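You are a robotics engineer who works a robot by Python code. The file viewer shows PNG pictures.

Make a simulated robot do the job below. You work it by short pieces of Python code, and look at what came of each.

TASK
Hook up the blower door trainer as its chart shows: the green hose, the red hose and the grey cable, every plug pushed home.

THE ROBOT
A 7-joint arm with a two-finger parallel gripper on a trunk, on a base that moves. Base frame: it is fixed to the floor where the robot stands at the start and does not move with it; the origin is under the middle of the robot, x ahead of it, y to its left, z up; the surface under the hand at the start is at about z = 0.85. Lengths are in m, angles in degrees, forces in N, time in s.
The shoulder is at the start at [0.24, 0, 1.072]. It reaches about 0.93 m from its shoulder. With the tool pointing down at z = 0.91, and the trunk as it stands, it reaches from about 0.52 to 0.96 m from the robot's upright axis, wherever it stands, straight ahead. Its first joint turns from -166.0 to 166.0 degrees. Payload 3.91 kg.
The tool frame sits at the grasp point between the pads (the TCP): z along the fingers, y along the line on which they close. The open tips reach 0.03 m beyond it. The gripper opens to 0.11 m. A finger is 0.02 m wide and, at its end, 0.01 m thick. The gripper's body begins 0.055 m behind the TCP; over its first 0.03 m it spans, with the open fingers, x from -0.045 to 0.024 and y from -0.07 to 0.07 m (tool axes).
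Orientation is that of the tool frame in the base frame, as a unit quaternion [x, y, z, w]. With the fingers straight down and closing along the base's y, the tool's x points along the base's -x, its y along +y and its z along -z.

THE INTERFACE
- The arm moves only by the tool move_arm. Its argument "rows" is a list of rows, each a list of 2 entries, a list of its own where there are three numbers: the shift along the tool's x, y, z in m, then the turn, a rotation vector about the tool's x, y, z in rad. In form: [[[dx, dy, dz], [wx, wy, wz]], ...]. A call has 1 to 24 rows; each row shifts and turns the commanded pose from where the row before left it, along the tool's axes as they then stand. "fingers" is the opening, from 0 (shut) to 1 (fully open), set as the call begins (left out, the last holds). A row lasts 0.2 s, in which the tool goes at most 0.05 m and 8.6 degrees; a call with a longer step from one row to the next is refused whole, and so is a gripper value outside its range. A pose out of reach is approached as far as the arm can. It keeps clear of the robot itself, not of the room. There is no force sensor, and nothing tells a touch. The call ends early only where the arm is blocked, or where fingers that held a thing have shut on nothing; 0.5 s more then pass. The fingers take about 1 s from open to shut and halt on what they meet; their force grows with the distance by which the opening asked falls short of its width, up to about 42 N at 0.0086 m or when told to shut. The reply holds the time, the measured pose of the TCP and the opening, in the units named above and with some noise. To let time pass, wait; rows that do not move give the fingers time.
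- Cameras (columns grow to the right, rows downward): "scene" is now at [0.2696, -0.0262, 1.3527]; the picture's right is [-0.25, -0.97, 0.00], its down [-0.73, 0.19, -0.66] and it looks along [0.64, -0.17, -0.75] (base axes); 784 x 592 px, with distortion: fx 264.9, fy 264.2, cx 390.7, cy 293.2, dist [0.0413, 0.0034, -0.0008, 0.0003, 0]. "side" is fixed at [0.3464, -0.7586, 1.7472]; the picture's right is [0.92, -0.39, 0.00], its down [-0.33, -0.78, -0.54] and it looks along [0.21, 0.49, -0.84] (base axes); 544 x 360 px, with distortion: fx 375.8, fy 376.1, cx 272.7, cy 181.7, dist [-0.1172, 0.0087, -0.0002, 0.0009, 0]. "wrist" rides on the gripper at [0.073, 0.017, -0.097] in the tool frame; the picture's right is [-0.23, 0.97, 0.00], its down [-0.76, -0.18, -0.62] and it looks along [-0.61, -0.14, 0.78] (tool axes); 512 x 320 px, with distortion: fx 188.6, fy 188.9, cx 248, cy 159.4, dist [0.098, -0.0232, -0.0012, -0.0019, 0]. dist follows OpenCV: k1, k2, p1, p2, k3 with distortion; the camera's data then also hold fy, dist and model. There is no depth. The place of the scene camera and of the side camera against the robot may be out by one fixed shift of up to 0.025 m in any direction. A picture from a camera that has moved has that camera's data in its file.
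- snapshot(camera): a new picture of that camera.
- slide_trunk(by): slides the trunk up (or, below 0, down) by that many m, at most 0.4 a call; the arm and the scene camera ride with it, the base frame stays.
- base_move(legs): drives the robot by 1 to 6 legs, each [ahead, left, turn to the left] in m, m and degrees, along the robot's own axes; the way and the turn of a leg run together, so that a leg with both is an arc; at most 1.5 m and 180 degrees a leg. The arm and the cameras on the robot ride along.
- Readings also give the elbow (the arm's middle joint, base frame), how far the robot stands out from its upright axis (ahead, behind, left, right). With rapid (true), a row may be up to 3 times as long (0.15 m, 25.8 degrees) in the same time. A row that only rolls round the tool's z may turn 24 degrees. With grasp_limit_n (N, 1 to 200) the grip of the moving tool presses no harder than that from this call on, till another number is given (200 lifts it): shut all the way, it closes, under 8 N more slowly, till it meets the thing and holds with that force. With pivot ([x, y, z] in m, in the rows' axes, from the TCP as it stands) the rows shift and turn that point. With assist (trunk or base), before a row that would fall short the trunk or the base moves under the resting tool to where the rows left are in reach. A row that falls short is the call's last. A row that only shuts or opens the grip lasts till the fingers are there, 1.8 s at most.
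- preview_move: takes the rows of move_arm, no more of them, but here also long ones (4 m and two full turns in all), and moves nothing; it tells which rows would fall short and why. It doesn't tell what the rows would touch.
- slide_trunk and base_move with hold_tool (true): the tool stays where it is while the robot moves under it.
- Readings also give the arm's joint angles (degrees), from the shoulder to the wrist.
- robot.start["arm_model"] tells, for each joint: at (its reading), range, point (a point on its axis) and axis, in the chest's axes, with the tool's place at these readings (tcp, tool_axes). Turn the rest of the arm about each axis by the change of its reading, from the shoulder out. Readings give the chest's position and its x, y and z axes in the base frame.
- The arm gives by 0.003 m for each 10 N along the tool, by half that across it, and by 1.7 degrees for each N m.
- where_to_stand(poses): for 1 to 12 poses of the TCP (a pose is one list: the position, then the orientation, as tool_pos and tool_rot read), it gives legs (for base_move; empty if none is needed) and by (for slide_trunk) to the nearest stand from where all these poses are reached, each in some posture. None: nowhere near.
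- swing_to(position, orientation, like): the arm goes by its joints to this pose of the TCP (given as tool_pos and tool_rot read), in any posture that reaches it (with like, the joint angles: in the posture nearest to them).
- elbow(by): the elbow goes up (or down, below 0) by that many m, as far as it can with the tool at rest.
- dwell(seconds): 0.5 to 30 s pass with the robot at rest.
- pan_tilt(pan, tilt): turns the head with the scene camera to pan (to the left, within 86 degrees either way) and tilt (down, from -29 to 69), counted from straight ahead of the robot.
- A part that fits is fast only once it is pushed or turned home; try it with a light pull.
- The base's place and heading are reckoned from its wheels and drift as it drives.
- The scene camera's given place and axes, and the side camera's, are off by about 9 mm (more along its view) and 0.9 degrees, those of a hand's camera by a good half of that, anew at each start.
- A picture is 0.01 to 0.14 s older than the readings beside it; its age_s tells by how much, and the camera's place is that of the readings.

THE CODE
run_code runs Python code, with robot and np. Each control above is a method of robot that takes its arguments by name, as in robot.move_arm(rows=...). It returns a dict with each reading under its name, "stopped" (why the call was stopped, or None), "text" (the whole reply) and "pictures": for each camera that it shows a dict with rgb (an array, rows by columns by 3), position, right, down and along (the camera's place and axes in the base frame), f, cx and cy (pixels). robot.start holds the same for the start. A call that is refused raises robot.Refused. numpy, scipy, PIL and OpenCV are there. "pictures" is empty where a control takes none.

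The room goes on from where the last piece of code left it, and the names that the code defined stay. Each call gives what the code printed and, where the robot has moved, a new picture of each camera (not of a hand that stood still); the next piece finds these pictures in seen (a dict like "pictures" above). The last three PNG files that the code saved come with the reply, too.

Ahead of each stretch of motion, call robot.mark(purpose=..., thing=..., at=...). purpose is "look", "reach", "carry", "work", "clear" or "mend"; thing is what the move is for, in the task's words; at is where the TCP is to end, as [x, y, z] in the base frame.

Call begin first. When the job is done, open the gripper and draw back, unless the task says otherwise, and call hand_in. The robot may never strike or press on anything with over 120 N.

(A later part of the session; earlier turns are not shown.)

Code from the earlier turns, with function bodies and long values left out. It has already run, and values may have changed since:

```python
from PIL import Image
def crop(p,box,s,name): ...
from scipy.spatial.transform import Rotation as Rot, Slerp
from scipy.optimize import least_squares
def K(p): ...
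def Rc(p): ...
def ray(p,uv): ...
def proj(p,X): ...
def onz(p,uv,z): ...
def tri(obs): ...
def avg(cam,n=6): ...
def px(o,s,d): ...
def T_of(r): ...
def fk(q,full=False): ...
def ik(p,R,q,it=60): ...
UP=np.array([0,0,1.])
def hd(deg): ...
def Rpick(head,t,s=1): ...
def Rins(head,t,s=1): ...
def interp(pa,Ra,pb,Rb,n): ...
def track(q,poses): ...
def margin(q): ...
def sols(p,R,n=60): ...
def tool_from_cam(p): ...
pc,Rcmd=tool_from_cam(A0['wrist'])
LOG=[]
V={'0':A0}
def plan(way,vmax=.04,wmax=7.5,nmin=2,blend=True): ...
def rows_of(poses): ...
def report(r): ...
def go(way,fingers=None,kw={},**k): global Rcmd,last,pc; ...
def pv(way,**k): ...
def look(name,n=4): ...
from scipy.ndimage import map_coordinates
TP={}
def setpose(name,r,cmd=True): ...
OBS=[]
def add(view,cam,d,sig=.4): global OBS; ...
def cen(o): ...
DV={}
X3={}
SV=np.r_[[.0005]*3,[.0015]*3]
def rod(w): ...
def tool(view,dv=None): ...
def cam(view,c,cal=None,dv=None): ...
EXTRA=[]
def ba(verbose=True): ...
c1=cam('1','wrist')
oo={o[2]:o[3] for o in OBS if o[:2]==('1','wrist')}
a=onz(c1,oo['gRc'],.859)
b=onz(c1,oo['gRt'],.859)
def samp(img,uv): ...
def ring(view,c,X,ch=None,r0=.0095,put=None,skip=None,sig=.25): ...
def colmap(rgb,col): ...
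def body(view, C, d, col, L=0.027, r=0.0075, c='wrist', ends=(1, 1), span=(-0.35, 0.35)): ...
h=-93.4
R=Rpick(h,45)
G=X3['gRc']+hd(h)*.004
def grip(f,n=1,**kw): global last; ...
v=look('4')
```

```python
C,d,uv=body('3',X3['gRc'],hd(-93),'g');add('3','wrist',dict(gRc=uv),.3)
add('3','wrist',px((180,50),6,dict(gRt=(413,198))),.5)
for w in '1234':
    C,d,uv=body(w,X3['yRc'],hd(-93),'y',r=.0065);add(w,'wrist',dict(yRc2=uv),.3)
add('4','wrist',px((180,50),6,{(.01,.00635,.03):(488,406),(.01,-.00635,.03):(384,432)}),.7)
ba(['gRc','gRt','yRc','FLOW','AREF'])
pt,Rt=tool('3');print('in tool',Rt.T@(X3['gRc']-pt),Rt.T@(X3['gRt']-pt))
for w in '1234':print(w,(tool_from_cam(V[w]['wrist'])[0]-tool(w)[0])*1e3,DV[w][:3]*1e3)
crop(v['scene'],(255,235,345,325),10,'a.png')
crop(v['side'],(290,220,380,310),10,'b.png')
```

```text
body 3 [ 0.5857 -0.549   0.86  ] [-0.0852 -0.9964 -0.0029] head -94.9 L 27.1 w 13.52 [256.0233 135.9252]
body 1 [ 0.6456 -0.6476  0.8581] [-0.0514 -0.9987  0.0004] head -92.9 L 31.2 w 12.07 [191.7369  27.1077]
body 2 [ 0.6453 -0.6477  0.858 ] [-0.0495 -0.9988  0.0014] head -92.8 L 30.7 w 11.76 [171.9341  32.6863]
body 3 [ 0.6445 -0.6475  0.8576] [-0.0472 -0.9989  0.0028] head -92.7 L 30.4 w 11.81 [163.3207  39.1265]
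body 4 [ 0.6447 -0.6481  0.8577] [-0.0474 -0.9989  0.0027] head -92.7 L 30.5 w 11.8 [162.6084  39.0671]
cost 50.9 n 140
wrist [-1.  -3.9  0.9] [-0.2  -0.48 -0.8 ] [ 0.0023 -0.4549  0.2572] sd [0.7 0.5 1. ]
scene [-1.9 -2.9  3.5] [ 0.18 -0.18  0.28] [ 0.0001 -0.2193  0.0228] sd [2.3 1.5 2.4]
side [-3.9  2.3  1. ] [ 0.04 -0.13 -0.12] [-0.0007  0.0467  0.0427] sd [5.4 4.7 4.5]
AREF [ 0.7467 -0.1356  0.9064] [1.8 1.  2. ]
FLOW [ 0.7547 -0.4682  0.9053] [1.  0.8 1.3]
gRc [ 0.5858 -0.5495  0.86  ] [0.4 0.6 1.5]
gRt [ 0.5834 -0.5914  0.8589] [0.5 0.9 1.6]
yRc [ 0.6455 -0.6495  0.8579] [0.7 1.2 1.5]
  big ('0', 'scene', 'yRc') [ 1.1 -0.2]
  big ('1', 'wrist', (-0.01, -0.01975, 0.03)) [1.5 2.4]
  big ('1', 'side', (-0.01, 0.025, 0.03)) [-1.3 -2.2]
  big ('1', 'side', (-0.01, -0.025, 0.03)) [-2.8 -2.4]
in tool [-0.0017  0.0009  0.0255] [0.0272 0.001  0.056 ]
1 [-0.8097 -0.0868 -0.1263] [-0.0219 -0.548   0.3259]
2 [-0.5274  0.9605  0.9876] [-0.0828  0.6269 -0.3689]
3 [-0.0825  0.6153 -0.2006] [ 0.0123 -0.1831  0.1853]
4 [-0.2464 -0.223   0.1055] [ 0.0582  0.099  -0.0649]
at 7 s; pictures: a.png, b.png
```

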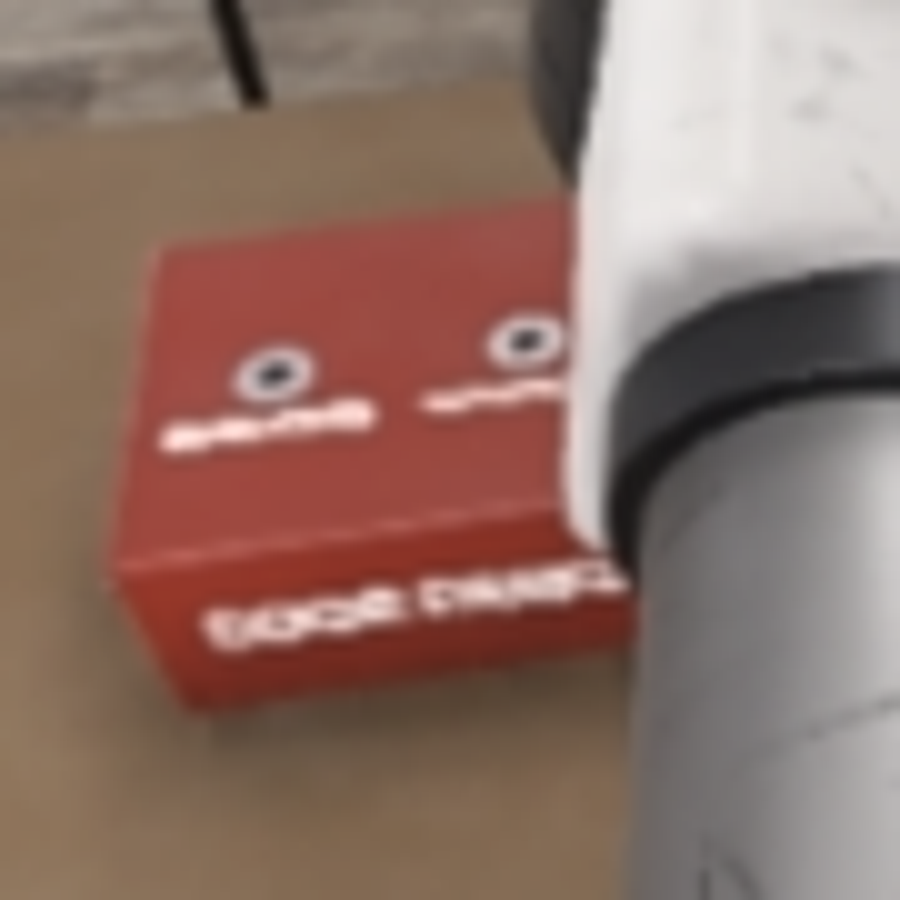

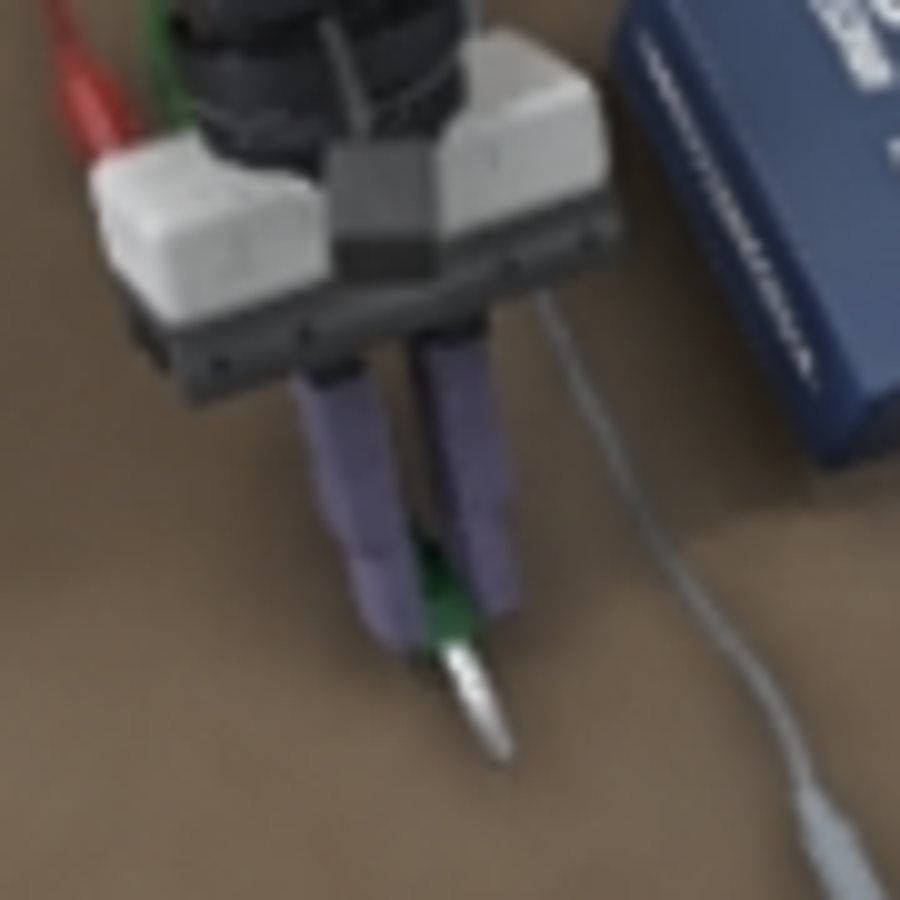

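```python
add('4','scene',px((255,235),10,dict(DL=(274,374),DR=(525,341))),.3)
X3['DR']=onz(cam('4','scene'),px((255,235),10,dict(DR=(525,341)))['DR'],.9055);print(X3['DR'])
tipT=np.array([.0272,0,.056]);dT=np.array([.70,0,.714]);dT/=np.linalg.norm(dT)
def Rup(head,dT):
    e=np.cross(dT,[0,1,0]);e/=np.linalg.norm(e)   # tool vector that becomes the horizontal heading
    if e[2]<0:e=-e
    return np.array([-UP,hd(head),np.cross(-UP,hd(head))]).T@np.array([dT,e,np.cross(dT,e)])
def mid(Ra,Rb,u): return Slerp([0,1],Rot.from_matrix([Ra,Rb]))(u).as_matrix()
def check(way,**k):
    q=np.array(last['joint angles'])
    for i,(p,R) in enumerate(plan(way,**k)):
        q,e=ik(p,R,q)
        if i%3==0 or e>1e-3:print(i,(p+R@tipT).round(3),q.round(0),round(e,4))
    print('end',i,q.round(0),e)
R2=Rup(0,dT);p2=X3['AREF']+[0,0,.06]-R2@tipT
way=[(pc+[0,.01,.06],mid(Rcmd,R2,.08)),([.555,-.33,1.01],mid(Rcmd,R2,.65)),([.61,-.18,1.03],mid(Rcmd,R2,.9)),(p2,R2)]
print(R2);check(way,vmax=.045)
```

```text
[0.7839 0.0497 0.9055]
[[-0.7141  0.      0.7001]
 [ 0.      1.      0.    ]
 [-0.7001  0.     -0.7141]]
0 [ 0.582 -0.588  0.874] [  1. 103. 106.  97.  81.  29.  -1.] 0.0
3 [ 0.571 -0.537  0.919] [ -2. 112. 100. 101.  74.  45.  14.] 0.0
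6 [ 0.56  -0.462  0.93 ] [ -6. 120.  98. 109.  74.  55.  25.] 0.0
9 [ 0.554 -0.385  0.944] [-12. 124.  91. 118.  79.  68.  35.] 0.0
12 [ 0.582 -0.28   0.958] [-25. 124.  83. 129.  87.  78.  50.] 0.0
15 [ 0.655 -0.173  0.968] [-44. 123.  80. 135. 100.  77.  72.] 0.0
18 [ 0.747 -0.136  0.966] [-46. 121.  88. 127. 110.  70.  87.] 0.0
end 18 [-46. 121.  88. 127. 110.  70.  87.] 6.651118009900706e-07
at 7 s; pictures: none, as the robot has not moved
```

```python
r=pv(way,vmax=.045)
if 'every row is in reach' in r['text']:
    robot.mark(purpose='carry',thing='green hose plug to A REF on the pressure gauge',at=(X3['AREF']-R2@tipT).tolist())
    go(way,vmax=.045)
    v=look('5');setpose('5',last)
    crop(v['wrist'],(100,0,420,200),4,'a.png')
```

```text
every row is in reach
t 11.1 stopped None pos [ 0.7269 -0.1344  1.0218] err mm [-0.   1.2 -3.6] rot err [0.21 0.13 0.09] grip 0.0127 q [-45.0, 107.0, 81.7, 127.4, 116.0, 82.6, 92.3] elbow [0.5052, 0.2143, 1.1852] chest [0.1402, -0.0011, 1.0725]
at 11 s; pictures: scene, wrist, side, a.png
```

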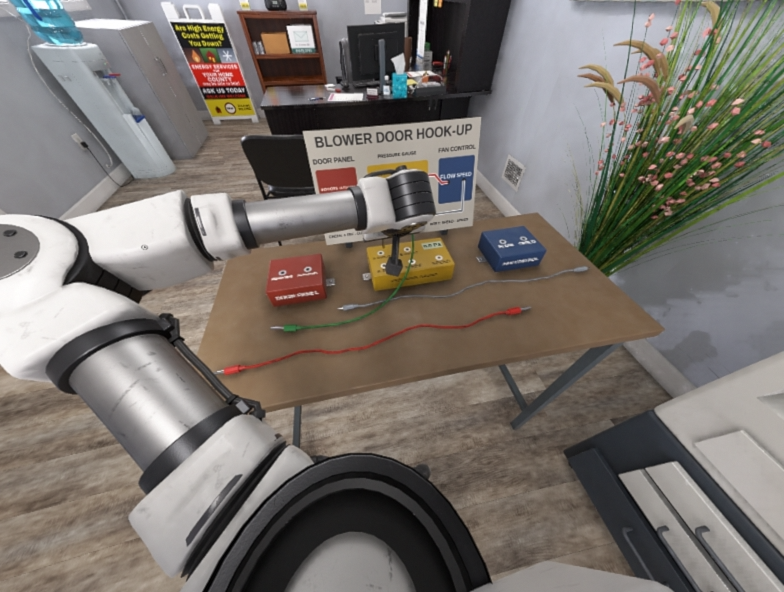

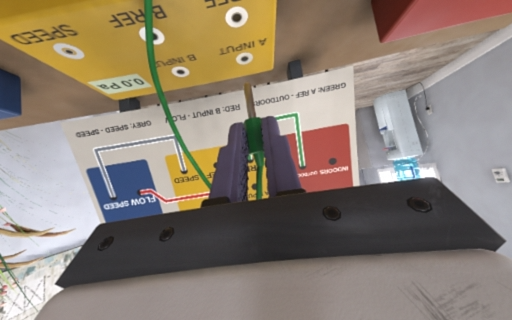

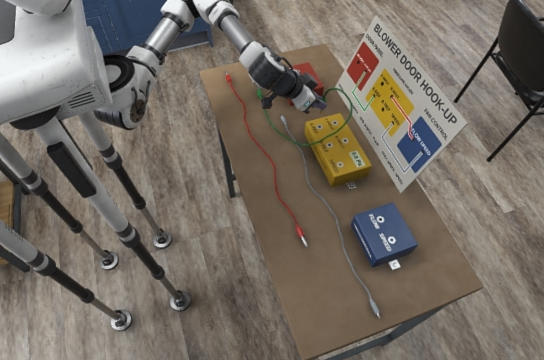

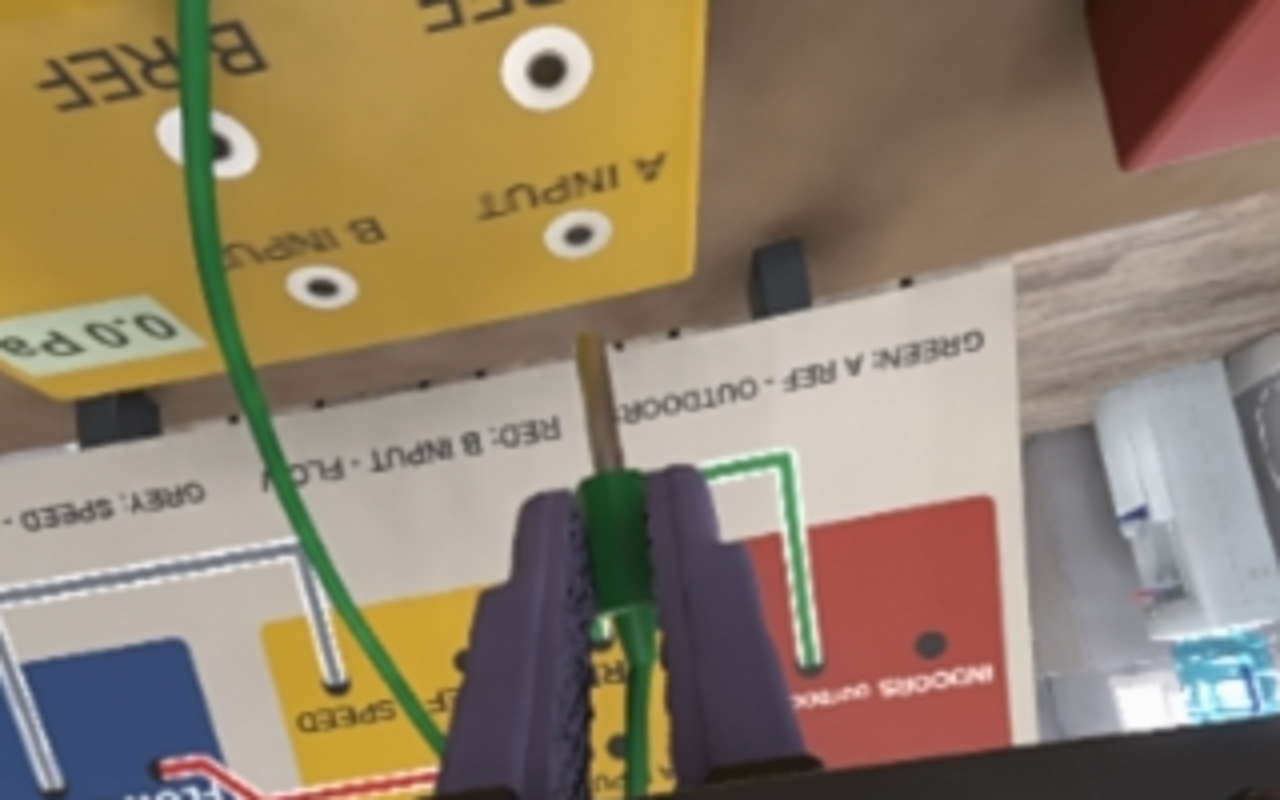

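```python
print((tool_from_cam(v['wrist'])[0]-pc)*1e3, v['scene']['position'])
for a,b,r in LOG:
    print((fk(r['joint angles'])[0]-a)*1e3,(np.array(r['tool_pos'])-a)*1e3,r['trunk travel left (down, up)'])
for k in ['AREF','AIN','BIN','SPD']:ring('5','wrist',X3[k],put=k)
ring('5','wrist',X3['BREF'],put='BREF',sig=.4)
ba(['gRc','gRt','FLOW','AREF','AIN','BIN','SPD','BREF'])
pt,Rt=tool('3');print('in tool',Rt.T@(X3['gRc']-pt),Rt.T@(X3['gRt']-pt))
def mont(items,name):
    ims=[]
    for p,box,s in items:
        im=Image.fromarray(p['rgb']).crop(box);ims.append(im.resize((int(im.width*s),int(im.height*s)),Image.BICUBIC))
    M=Image.new('RGB',(sum(i.width for i in ims),max(i.height for i in ims)));x=0
    for i in ims:M.paste(i,(x,0));x+=i.width
    M.save(name)
mont([(V[w]['wrist'],(225,70,285,175),8) for w in '45'],'a.png')
crop(v['side'],(240,50,380,170),7,'b.png')
```

```text
[ 0.1548  0.2809 -1.3905] [ 0.2697 -0.0262  1.353 ]
[0.1956 0.5551 1.4168] [ 1.2891 -0.0979  0.4761] [-0.587, 0.095]
[-1.0089  2.9997  1.0935] [-0.6779  0.9653  0.8736] [-0.587, 0.095]
[ 1.1317  0.9365 -0.547 ] [ 2.189  -0.8503 -1.7132] [-0.587, 0.095]
[ 0.1138  2.2535 -2.0524] [-0.0195  1.1881 -3.6413] [-0.587, 0.095]
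ring 5 wrist AREF [ 0.7513 -0.1357  0.9064] r 9.13 med 0.03 60 [236.224   17.1199]
ring 5 wrist AIN [ 0.8015 -0.1389  0.9061] r 9.21 med 0.06 60 [244.0239  58.2699]
ring 5 wrist BIN [ 0.7975 -0.2111  0.9061] r 9.2 med 0.09 60 [180.1781  71.4603]
ring 5 wrist SPD [ 0.7433 -0.2808  0.9061] r 9.33 med 0.1 60 [68.8903 51.1373]
ring 5 wrist BREF [ 0.7477 -0.2082  0.9058] r 9.21 med 0.06 51 [151.7054  35.5586]
cost 54.2 n 153
wrist [ 0.1 -4.1  0.3] [-0.31 -0.48 -0.66] [ 0.002  -0.6982 -0.1109] sd [0.6 0.5 0.9]
scene [-3.5 -3.   4. ] [ 0.38 -0.25  0.44] [-0.     -0.1306  0.0997] sd [2.1 1.5 2.3]
side [-7.7  1.4 -0.2] [ 0.24  0.07 -0.11] [-0.001   0.054   0.0465] sd [5.1 4.4 4.4]
AREF [ 0.7478 -0.1354  0.9085] [1.7 0.5 1.5]
AIN [ 0.798  -0.1385  0.908 ] [2.  0.6 1.4]
BREF [ 0.7443 -0.2068  0.9077] [1.4 0.7 1.3]
BIN [ 0.7942 -0.21    0.9077] [1.6 0.7 1.2]
SPD [ 0.74   -0.2784  0.9078] [1.1 0.8 1.1]
FLOW [ 0.7549 -0.4683  0.9066] [1.  0.7 1.1]
gRc [ 0.5858 -0.5493  0.8608] [0.4 0.6 1.4]
gRt [ 0.5833 -0.5911  0.8597] [0.5 0.9 1.5]
  big ('0', 'scene', 'yRc') [ 1.1 -0.2]
  big ('1', 'wrist', (-0.01, -0.01975, 0.03)) [1.8 2.3]
  big ('1', 'side', (-0.01, 0.025, 0.03)) [-1.2 -1.9]
  big ('1', 'side', (-0.01, -0.025, 0.03)) [-2.8 -2.2]
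in tool [-0.0013  0.0009  0.0248] [0.0276 0.0011 0.0553]
at 11 s; pictures: a.png, b.png
```

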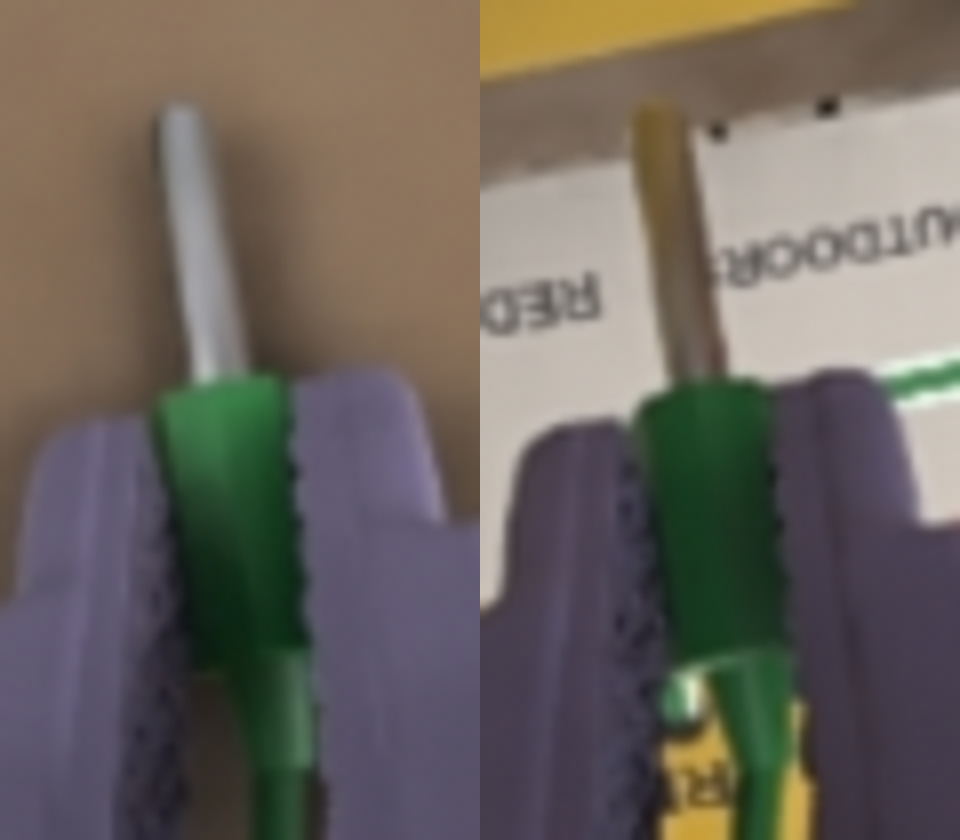

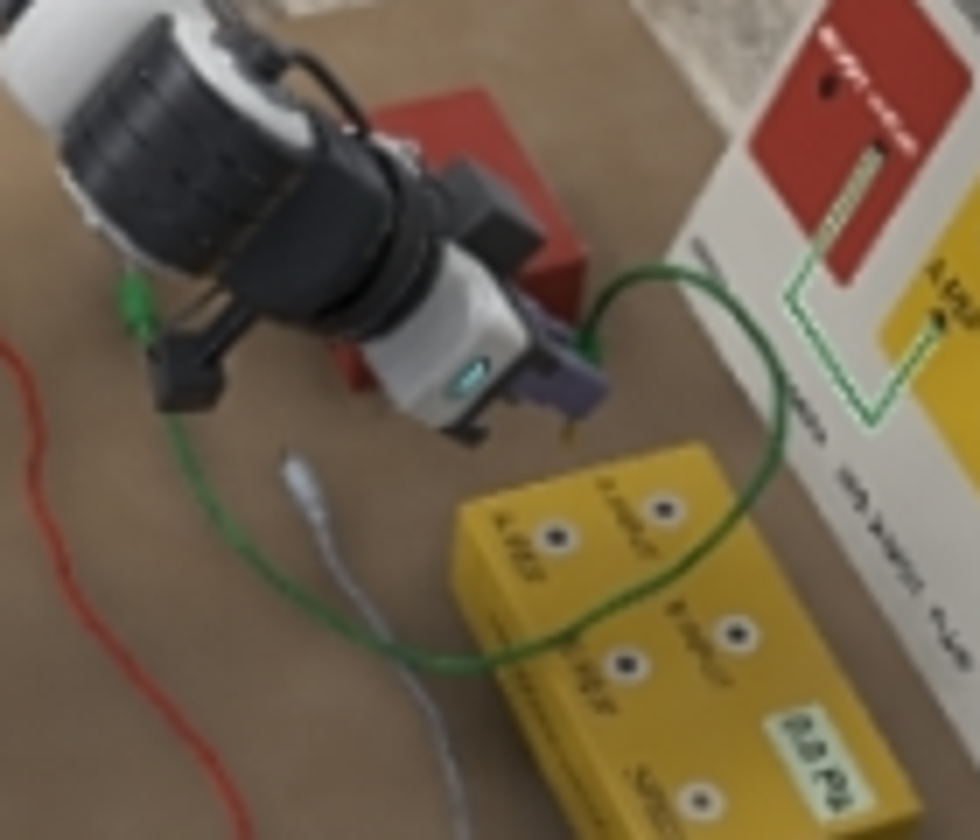

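```python
for w in TP: TP[w]=tool_from_cam(V[w]['wrist'])
def setpose(name,r=None): TP[name]=tool_from_cam(V[name]['wrist'])
DV.clear()
OBS=[o for o in OBS if not (o[0]=='1' and not isinstance(o[2],str) and o[2][0]<0)]
EXTRA[:]=[lambda X:np.array([X[k][2]-X['BREF'][2] for k in['AREF','AIN','BIN','SPD']]+[X['FLOW'][2]-X['SPDb'][2],X['DL'][2]-X['DR'][2]])/1e-4]
ba(['gRc','gRt','yRc2','FLOW','SPDb','AREF','AIN','BIN','SPD','BREF','DR','DL'])
for w in DV:print(w,DV[w][:3]*1e3,np.degrees(DV[w][3:]))
pt,Rt=tool('3');print('in tool',Rt.T@(X3['gRc']-pt),Rt.T@(X3['gRt']-pt))
for w in '34':print(TP[w][0],np.degrees(Rot.from_matrix(TP[w][1]@TP['3'][1].T).as_rotvec()),proj(cam(w,'wrist',dv={}),X3['yRc2']))
```

```text
cost 41.7 n 153
wrist [ 0.2 -4.2  0.9] [-0.26 -0.45 -0.59] [ 0.0018 -0.5807 -0.536 ] sd [0.6 0.5 0.9]
scene [-4.1 -2.7  4.1] [ 0.41 -0.26  0.49] [ 0.0001 -0.1446  0.1189] sd [2.1 1.5 2.3]
side [-7.8 -1.2 -0.9] [ 0.36  0.01 -0.11] [-0.0006 -0.0069  0.0329] sd [5.1 4.3 4.4]
DL [0.7884 0.1097 0.9085] [2.6 1.5 2.1]
DR [0.7848 0.0501 0.9085] [2.5 1.3 2.1]
AREF [ 0.7485 -0.1356  0.9079] [1.2 0.5 1. ]
AIN [ 0.7982 -0.1386  0.9079] [1.6 0.6 1. ]
BREF [ 0.7441 -0.2068  0.9079] [1.1 0.6 1. ]
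BIN [ 0.7941 -0.21    0.9079] [1.4 0.6 1. ]
SPD [ 0.7401 -0.2783  0.9079] [1.  0.7 1. ]
FLOW [ 0.7548 -0.4682  0.9065] [1.  0.6 1.1]
SPDb [ 0.7512 -0.5282  0.9065] [0.9 0.7 1.1]
gRc [ 0.5856 -0.5493  0.8604] [0.4 0.6 1.4]
gRt [ 0.5831 -0.5914  0.8592] [0.5 0.9 1.5]
yRc2 [ 0.6468 -0.652   0.854 ] [1.5 3.  3.2]
  big ('0', 'scene', 'yRc') [ 1.1 -0.2]
0 [0.3923 0.1881 0.0471] [ 0.0259 -0.0271  0.0129]
1 [0.4217 0.2909 0.8121] [-0.0038 -0.0354  0.0754]
2 [ 0.0542 -0.438  -0.4472] [ 0.006   0.008  -0.0716]
3 [-0.3493 -0.2302  0.2416] [-0.0234 -0.0111  0.0069]
4 [ 0.0476  0.2901 -0.2468] [0.0186 0.0068 0.0116]
5 [-0.5865 -0.1111 -0.2803] [-0.0065  0.0315 -0.0152]
in tool [-0.0013  0.0008  0.0254] [0.0276 0.001  0.0561]
[ 0.5876 -0.5321  0.879 ] [0. 0. 0.] [163.2881  38.4116]
[ 0.587  -0.5321  0.8799] [-0.0626  0.1276 -0.1889] [162.8297  39.7742]
at 11 s; pictures: none, as the robot has not moved
```

```python
def setpose(name,r=None,wc=.35):
    pb,Rb=tool_from_cam(V[name]['wrist']);TP[name]=(pb*(1-wc)+pc*wc,mid(Rb,Rcmd,wc))
tipT=np.array([.0276,-.0002,.0560])
go([(X3['AREF']+[0,0,.007]-R2@tipT,R2)],vmax=.025)
v=look('6');setpose('6')
print((tool_from_cam(v['wrist'])[0]-pc)*1e3)
for k in ['AREF','BIN','SPD','BREF']:ring('6','wrist',X3[k],put=k)
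crop(v['wrist'],(190,30,310,150),8,'a.png')
crop(v['side'],(290,85,350,145),14,'b.png')
```

```text
t 12.3 stopped None pos [ 0.7308 -0.1359  0.9717] err mm [ 1.8 -0.5 -2.5] rot err [0.17 0.13 0.19] grip 0.0127 q [-43.8, 104.1, 88.8, 128.5, 123.0, 80.5, 88.8] elbow [0.5144, 0.2146, 1.1608] chest [0.1404, -0.001, 1.0725]
[ 0.7593 -0.0041 -0.453 ]
ring 6 wrist AREF [ 0.7468 -0.1351  0.9079] r 9.01 med 0.08 60 [245.3645  73.3266]
ring 6 wrist BIN [ 0.7925 -0.2093  0.9079] r 9.18 med 0.26 60 [184.7572 113.5534]
ring 6 wrist SPD [ 0.7383 -0.2771  0.9079] r 9.48 med 0.23 60 [ 68.2389 105.4378]
ring 6 wrist BREF [ 0.7427 -0.206   0.9079] r 9.05 med 0.1 60 [156.7477  90.5577]
at 12 s; pictures: scene, wrist, side, a.png, b.png
```

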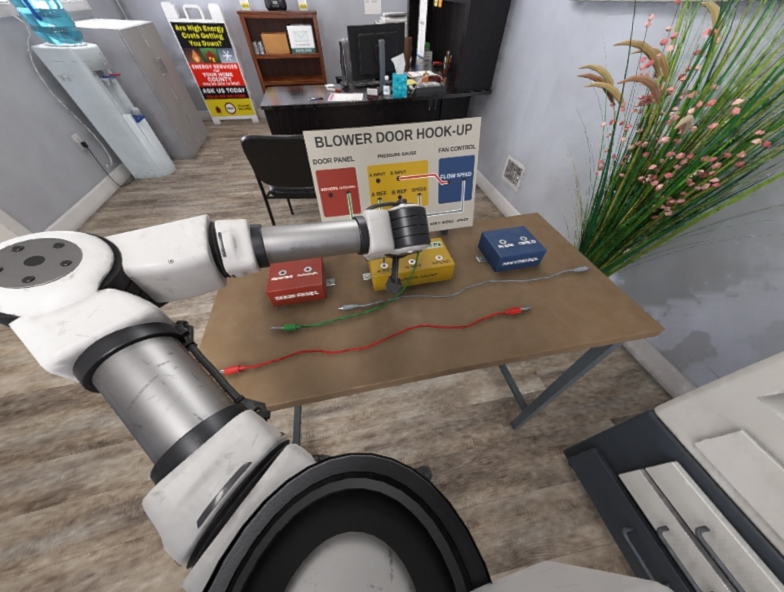

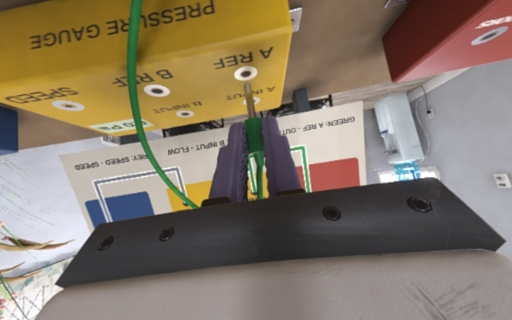

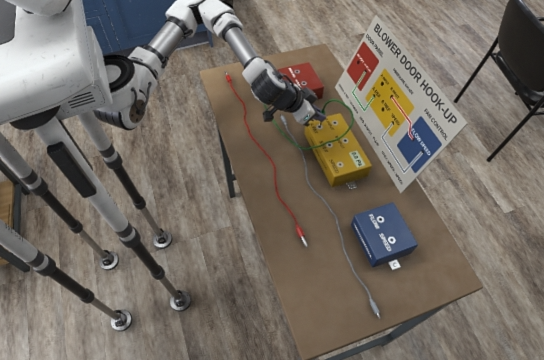

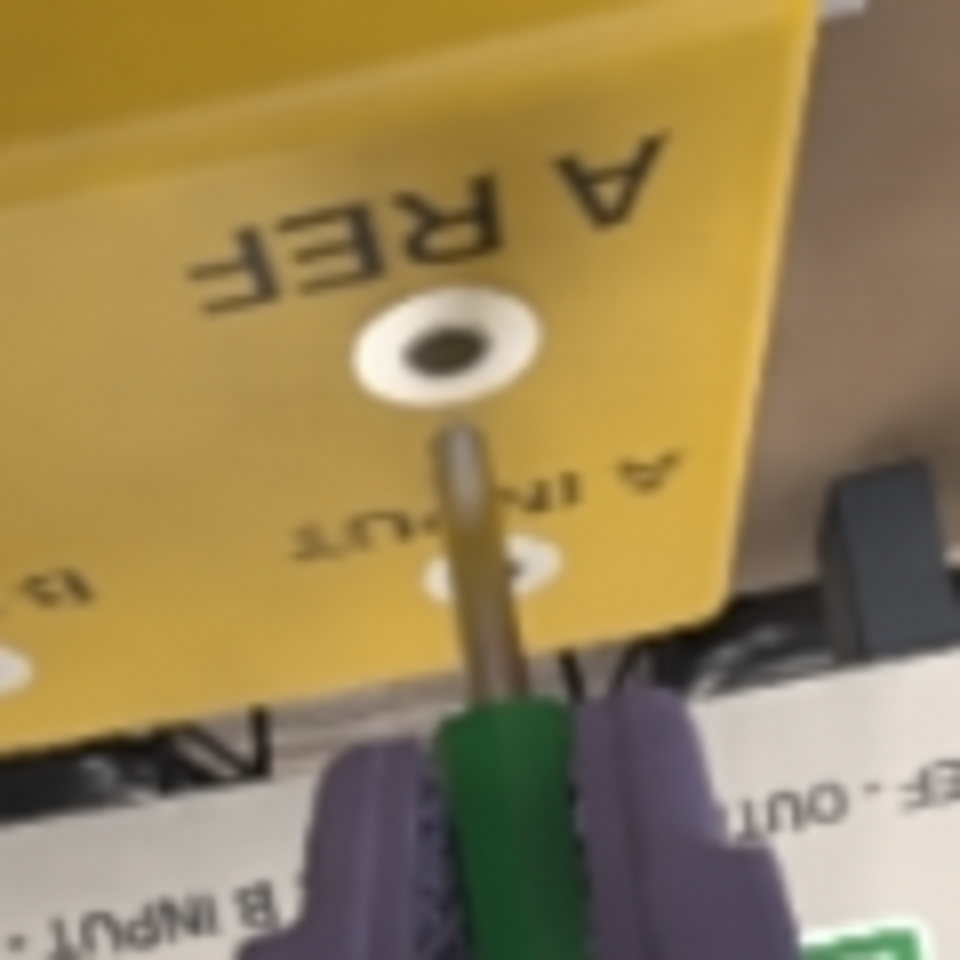

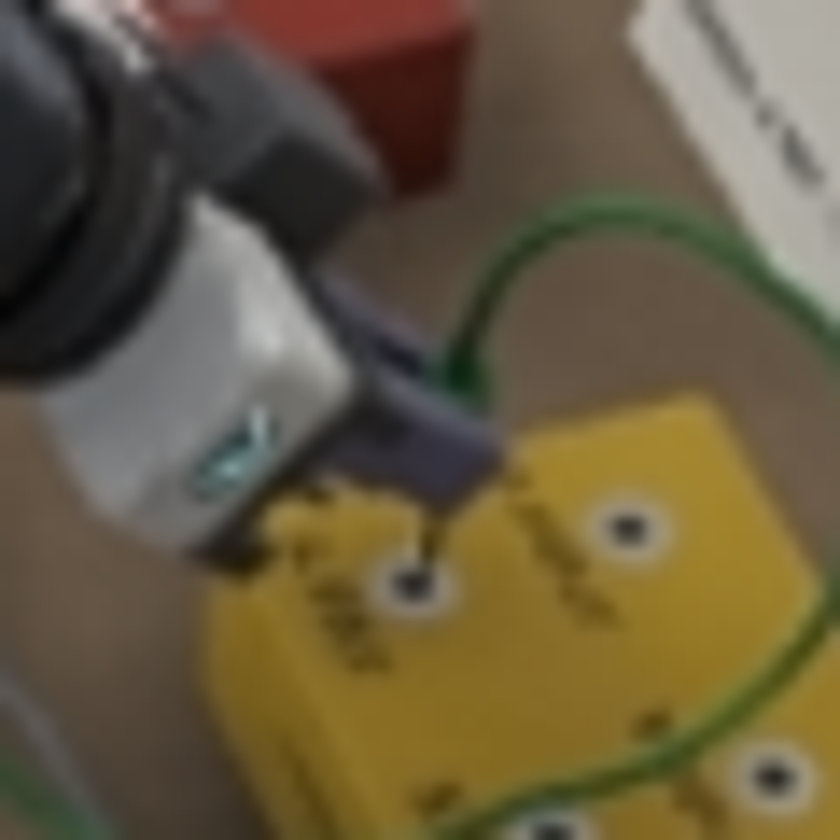

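```python
ba(['gRc','gRt','FLOW','AREF','AIN','BIN','SPD','BREF'])
pt,Rt=tool('3');print('in tool',Rt.T@(X3['gRc']-pt),Rt.T@(X3['gRt']-pt))
from PIL import ImageDraw
def over(view,c,center,half,s,pts=(),gam=1):
    p=cam(view,c);u=np.round(proj(p,center)).astype(int);box=(u[0]-half[0],u[1]-half[1],u[0]+half[0],u[1]+half[1])
    rgb=(255*(p['rgb']/255.)**gam).astype(np.uint8)
    im=Image.fromarray(rgb).crop(box);im=im.resize((im.width*s,im.height*s),Image.BICUBIC);dr=ImageDraw.Draw(im)
    for P,col in pts:
        for uv in np.atleast_2d(proj(p,P)):
            x,y=(uv-box[:2]+.5)*s-.5;dr.ellipse([x-1.5,y-1.5,x+1.5,y+1.5],fill=col)
    print(c,'box',box,'scale',s);return im
def row(ims,name):
    M=Image.new('RGB',(sum(i.width for i in ims),max(i.height for i in ims)));x=0
    for i in ims:M.paste(i,(x,0));x+=i.width
    M.save(name)
def lineup(view,sk,name='a.png',cams=('side',)):
    pt,Rt=tool(view);tip=pt+Rt@tipT;d=Rt@dT
    print('tip - socket mm',((tip-X3[sk])*1e3).round(2),'d',d)
    ax=X3[sk]+np.arange(0,.09,.01)[:,None]*UP;pl=tip-np.array([0,.014,.028,.055,.068])[:,None]*d
    pts=[(ax,'red'),(pl,'cyan')];C=X3[sk]+.03*UP
    row([over(view,'wrist',C,(35,60),6,pts)]+[over(view,c,C,(15,20),18,pts,.7) for c in cams],name)
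    return tip-X3[sk]
lineup('6','AREF')
```

```text
cost 43.1 n 161
wrist [-0.1 -4.2  1.1] [-0.2  -0.44 -0.61] [ 0.0014 -0.5301 -0.5112] sd [0.5 0.5 0.9]
scene [-3.7 -2.7  4.1] [ 0.36 -0.25  0.46] [-0.0001 -0.1427  0.0843] sd [2.1 1.5 2.3]
side [-6.9 -1.5 -0.5] [ 0.33 -0.06 -0.11] [-0.0006 -0.003   0.0377] sd [5.  4.2 4.4]
AREF [ 0.7483 -0.1354  0.9075] [1.2 0.4 0.8]
AIN [ 0.798  -0.1385  0.9075] [1.5 0.5 0.8]
BREF [ 0.744  -0.2067  0.9075] [1.  0.5 0.8]
BIN [ 0.7939 -0.2099  0.9075] [1.3 0.6 0.8]
SPD [ 0.7398 -0.2784  0.9074] [0.9 0.7 0.8]
FLOW [ 0.7548 -0.4682  0.9061] [1.  0.6 1. ]
gRc [ 0.5856 -0.5494  0.8601] [0.4 0.6 1.4]
gRt [ 0.5831 -0.5915  0.8589] [0.5 0.9 1.5]
  big ('0', 'scene', 'yRc') [ 1.1 -0.2]
in tool [-0.0015  0.0008  0.0257] [0.0274 0.001  0.0563]
tip - socket mm [ 1.04 -0.26  7.26] d [-0.0004  0.0008 -1.    ]
wrist box (np.int64(216), np.int64(51), np.int64(286), np.int64(171)) scale 6
side box (np.int64(305), np.int64(100), np.int64(335), np.int64(140)) scale 18
at 12 s; pictures: a.png
```

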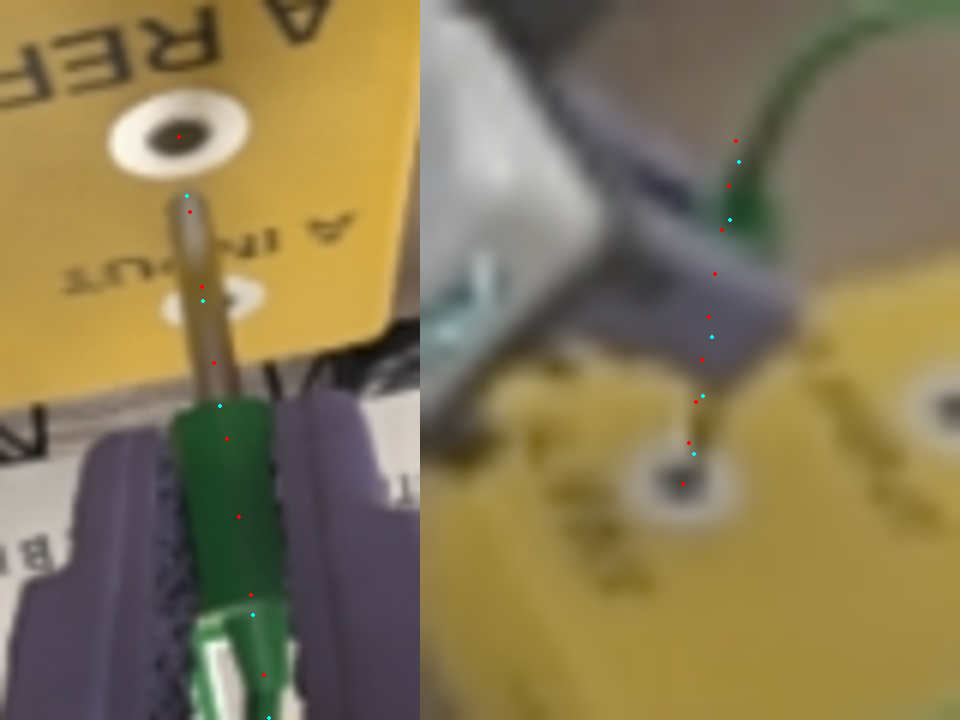

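```python
robot.mark(purpose='work',thing='push green hose plug into A REF',at=(pc+[-.0015,.0002,-.036]).tolist())
a=pc+[-.0015,.0002,-.003]
go([(a,R2),(a+[0,0,-.012],R2)],vmax=.004,blend=False)
v=look('7');setpose('7')
print((tool_from_cam(v['wrist'])[0]-pc)*1e3)
for k in ['BREF']:ring('7','wrist',X3[k],put=k)
ring('7','wrist',X3['AREF'],put='AREF',skip=[(0,40)])
def loc(view):
    os=[o for o in OBS if o[0]==view and o[1]=='wrist' and o[2] in X3]
    def f(x): return np.r_[x*[.6,.6,.6,1,1,1],np.concatenate([(proj(cam(view,'wrist',dv={view:x*SV}),X3[o[2]])-o[3])/o[4] for o in os])]
    s=least_squares(f,np.zeros(6));DV[view]=s.x*SV;print('loc',view,'tool-cmd mm',((tool(view)[0]-pc)*1e3).round(2),'cost',round(s.cost,1))
loc('7');lineup('7','AREF')
```

```text
t 14.0 stopped None pos [ 0.7286 -0.1353  0.956 ] err mm [ 1.1 -0.1 -3.2] rot err [0.21 0.02 0.09] grip 0.0127 q [-43.5, 103.2, 90.9, 129.3, 125.4, 80.4, 87.2] elbow [0.5224, 0.2124, 1.1568] chest [0.1403, -0.001, 1.0725]
[-0.735  -0.4858  0.0584]
ring 7 wrist BREF [ 0.7427 -0.2064  0.9075] r 9.14 med 0.13 60 [160.1565 109.034 ]
ring 7 wrist AREF [ 0.7466 -0.1356  0.9075] r 9.01 med 0.07 47 [248.1255  92.5532]
loc 7 tool-cmd mm [-0.15 -0.03  0.63] cost 0.5
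tip - socket mm [-1.31  0.13 -6.92] d [ 0.0018  0.001  -1.    ]
wrist box (np.int64(219), np.int64(70), np.int64(289), np.int64(190)) scale 6
side box (np.int64(305), np.int64(100), np.int64(335), np.int64(140)) scale 18
at 14 s; pictures: scene, wrist, side, a.png
```

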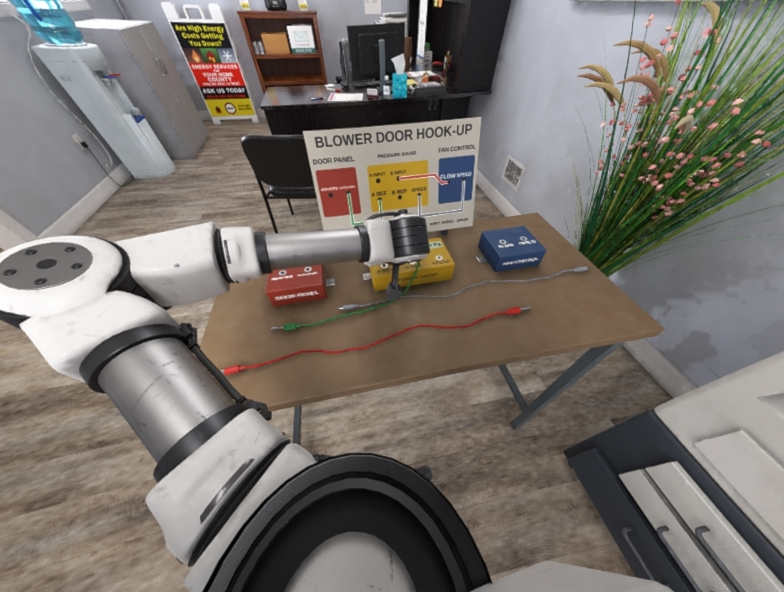

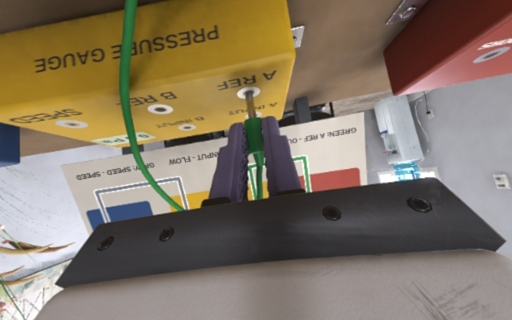

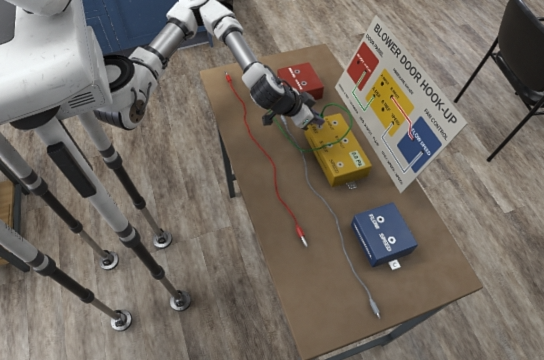

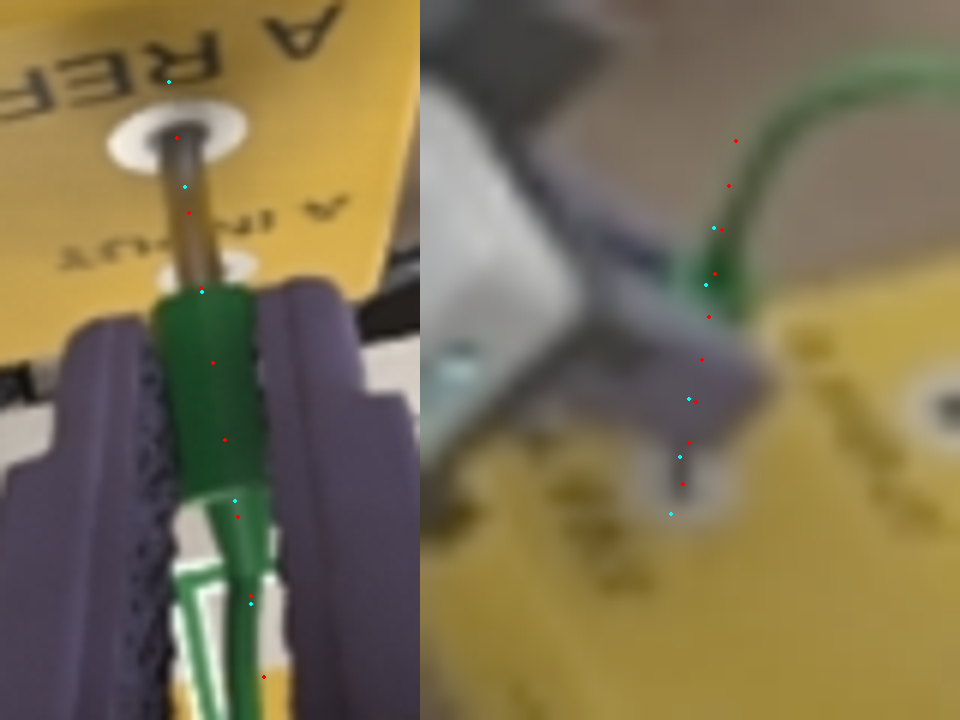

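```python
go([(pc+[.0005,-.0003,-.0235],R2)],vmax=.005)
v=look('8');setpose('8')
print((tool_from_cam(v['wrist'])[0]-pc)*1e3)
ring('8','wrist',X3['BREF'],put='BREF');loc('8');lineup('8','AREF')
```

```text
t 15.6 stopped None pos [ 0.7273 -0.1344  0.9394] err mm [-0.7  1.1  3.7] rot err [ 0.  -0.6  0. ] grip 0.0127 q [-43.3, 102.0, 93.6, 129.9, 128.9, 79.5, 85.7] elbow [0.5208, 0.2113, 1.1427] chest [0.1397, -0.0011, 1.0726]
[0.2414 0.5018 5.0816]
ring 8 wrist BREF [ 0.7376 -0.2022  0.9075] r 8.71 med 0.22 60 [162.7316 130.6849]
loc 8 tool-cmd mm [ 0.54 -0.33  5.41] cost 3.9
tip - socket mm [  0.25  -0.68 -25.5 ] d [ 0.0082 -0.0015 -1.    ]
wrist box (np.int64(224), np.int64(94), np.int64(294), np.int64(214)) scale 6
side box (np.int64(305), np.int64(100), np.int64(335), np.int64(140)) scale 18
at 16 s; pictures: scene, wrist, side, a.png
```

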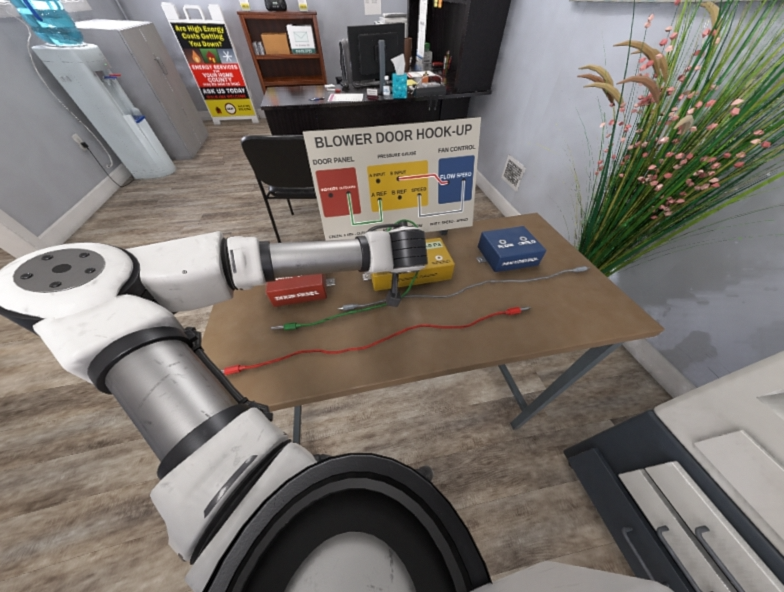

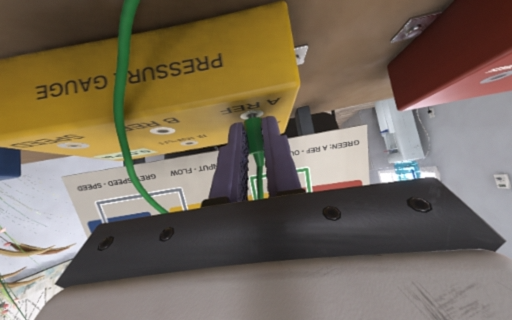

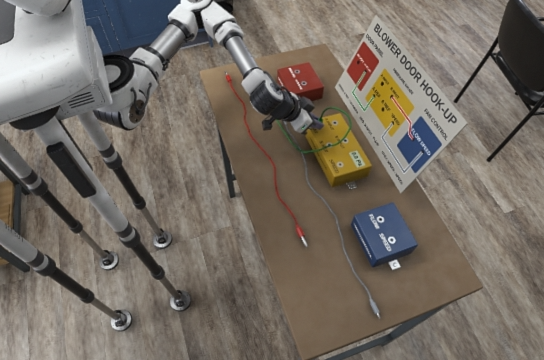

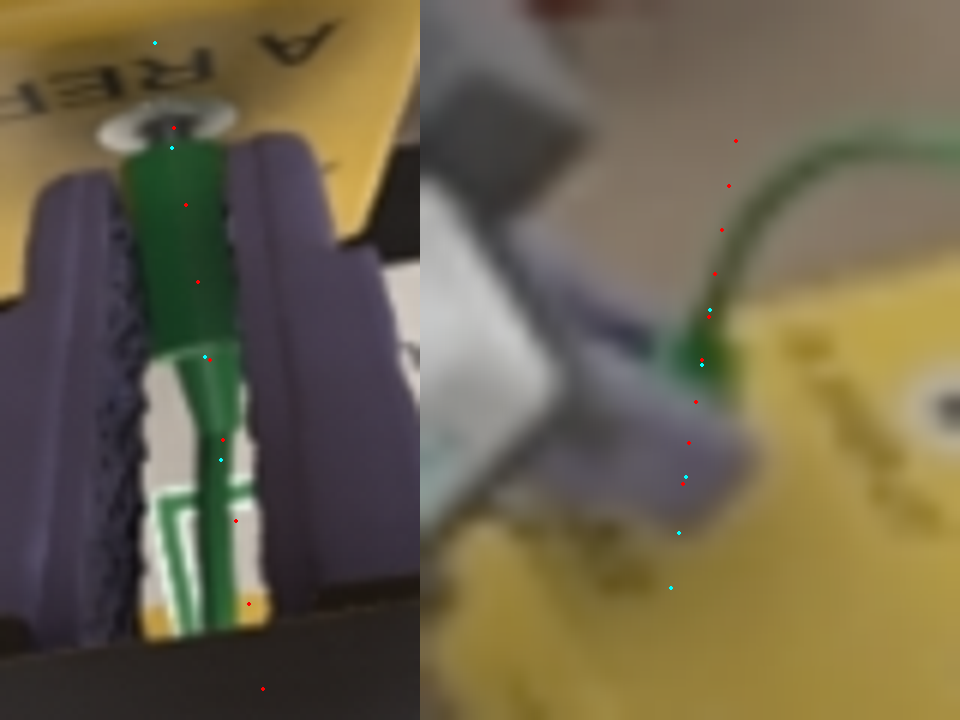

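```python
go([(pc+[0,.0002,-.003],R2)],vmax=.003)
v=look('9');setpose('9',wc=0)
print((tool_from_cam(v['wrist'])[0]-pc)*1e3)
ring('9','wrist',X3['BREF'],put='BREF');loc('9')
mont([(V[w]['wrist'],(225,90,285,175),9) for w in '89'],'a.png')
```

```text
t 16.5 stopped None pos [ 0.7282 -0.1345  0.9381] err mm [0.2 0.8 5.4] rot err [ 0.11 -0.49  0.04] grip 0.0127 q [-43.1, 101.9, 94.0, 129.7, 129.0, 79.5, 85.6] elbow [0.5229, 0.2153, 1.1458] chest [0.1393, 0.0002, 1.0722]
[0.6318 0.7845 5.3285]
ring 9 wrist BREF [ 0.7415 -0.2036  0.9075] r 8.97 med 0.42 60 [162.9977 133.556 ]
loc 9 tool-cmd mm [ 0.23 -0.43  6.3 ] cost 2.0
at 16 s; pictures: scene, wrist, side, a.png
```

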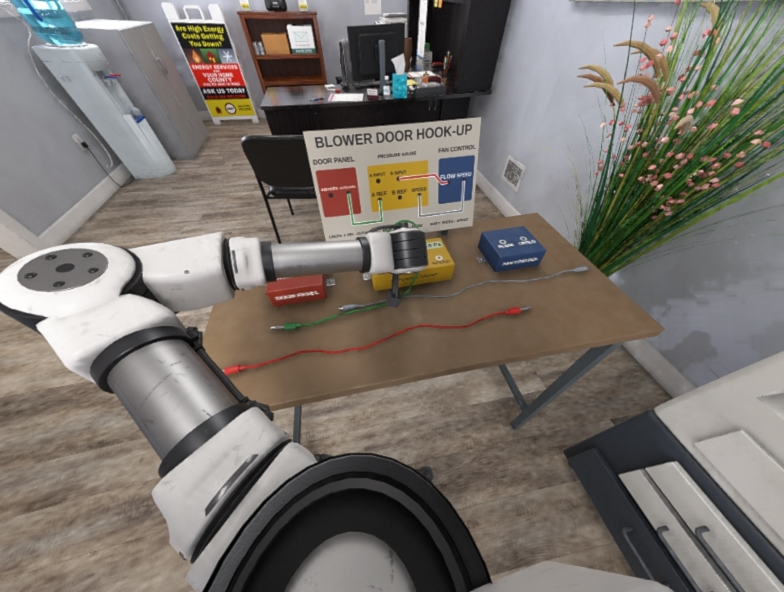

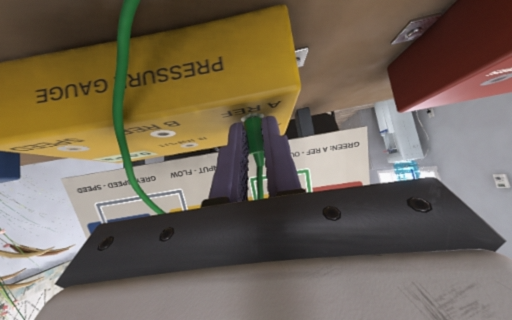

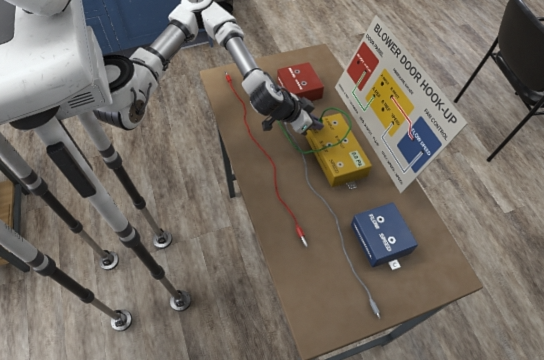

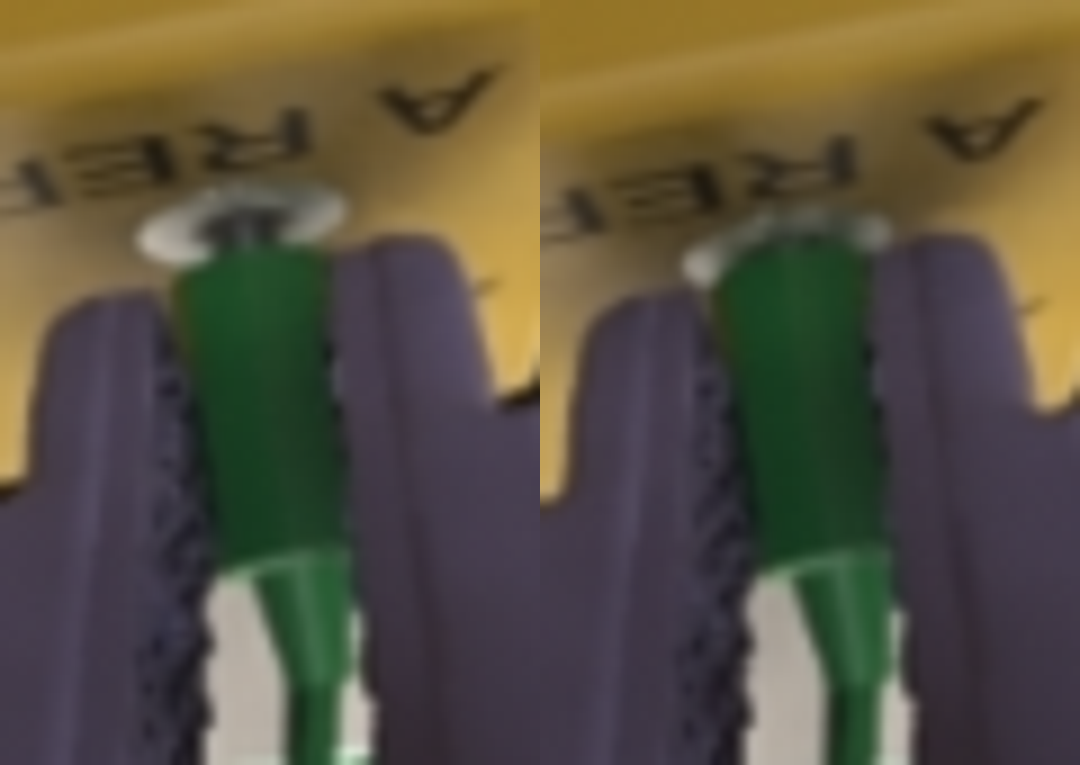

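```python
go([(pc+[0,0,-.0025],R2)],vmax=.003)
v=look('10');setpose('10',wc=0)
print((tool_from_cam(v['wrist'])[0]-pc)*1e3)
ring('10','wrist',X3['BREF'],put='BREF');loc('10')
mont([(V[w]['wrist'],(225,95,285,160),9) for w in ['9','10']],'a.png')
```

```text
t 17.1 stopped None pos [ 0.7288 -0.1354  0.934 ] err mm [ 0.8 -0.1  3.8] rot err [ 0.13 -0.75  0.3 ] grip 0.0127 q [-43.0, 101.7, 94.3, 129.8, 129.5, 79.7, 85.3] elbow [0.5211, 0.2163, 1.1455] chest [0.1393, 0.0003, 1.0723]
[-1.094   0.1568  6.3886]
ring 10 wrist BREF [ 0.7407 -0.2047  0.9075] r 9.22 med 0.36 60 [163.019  135.8883]
loc 10 tool-cmd mm [-0.81  0.09  7.36] cost 0.8
at 17 s; pictures: scene, wrist, side, a.png
```

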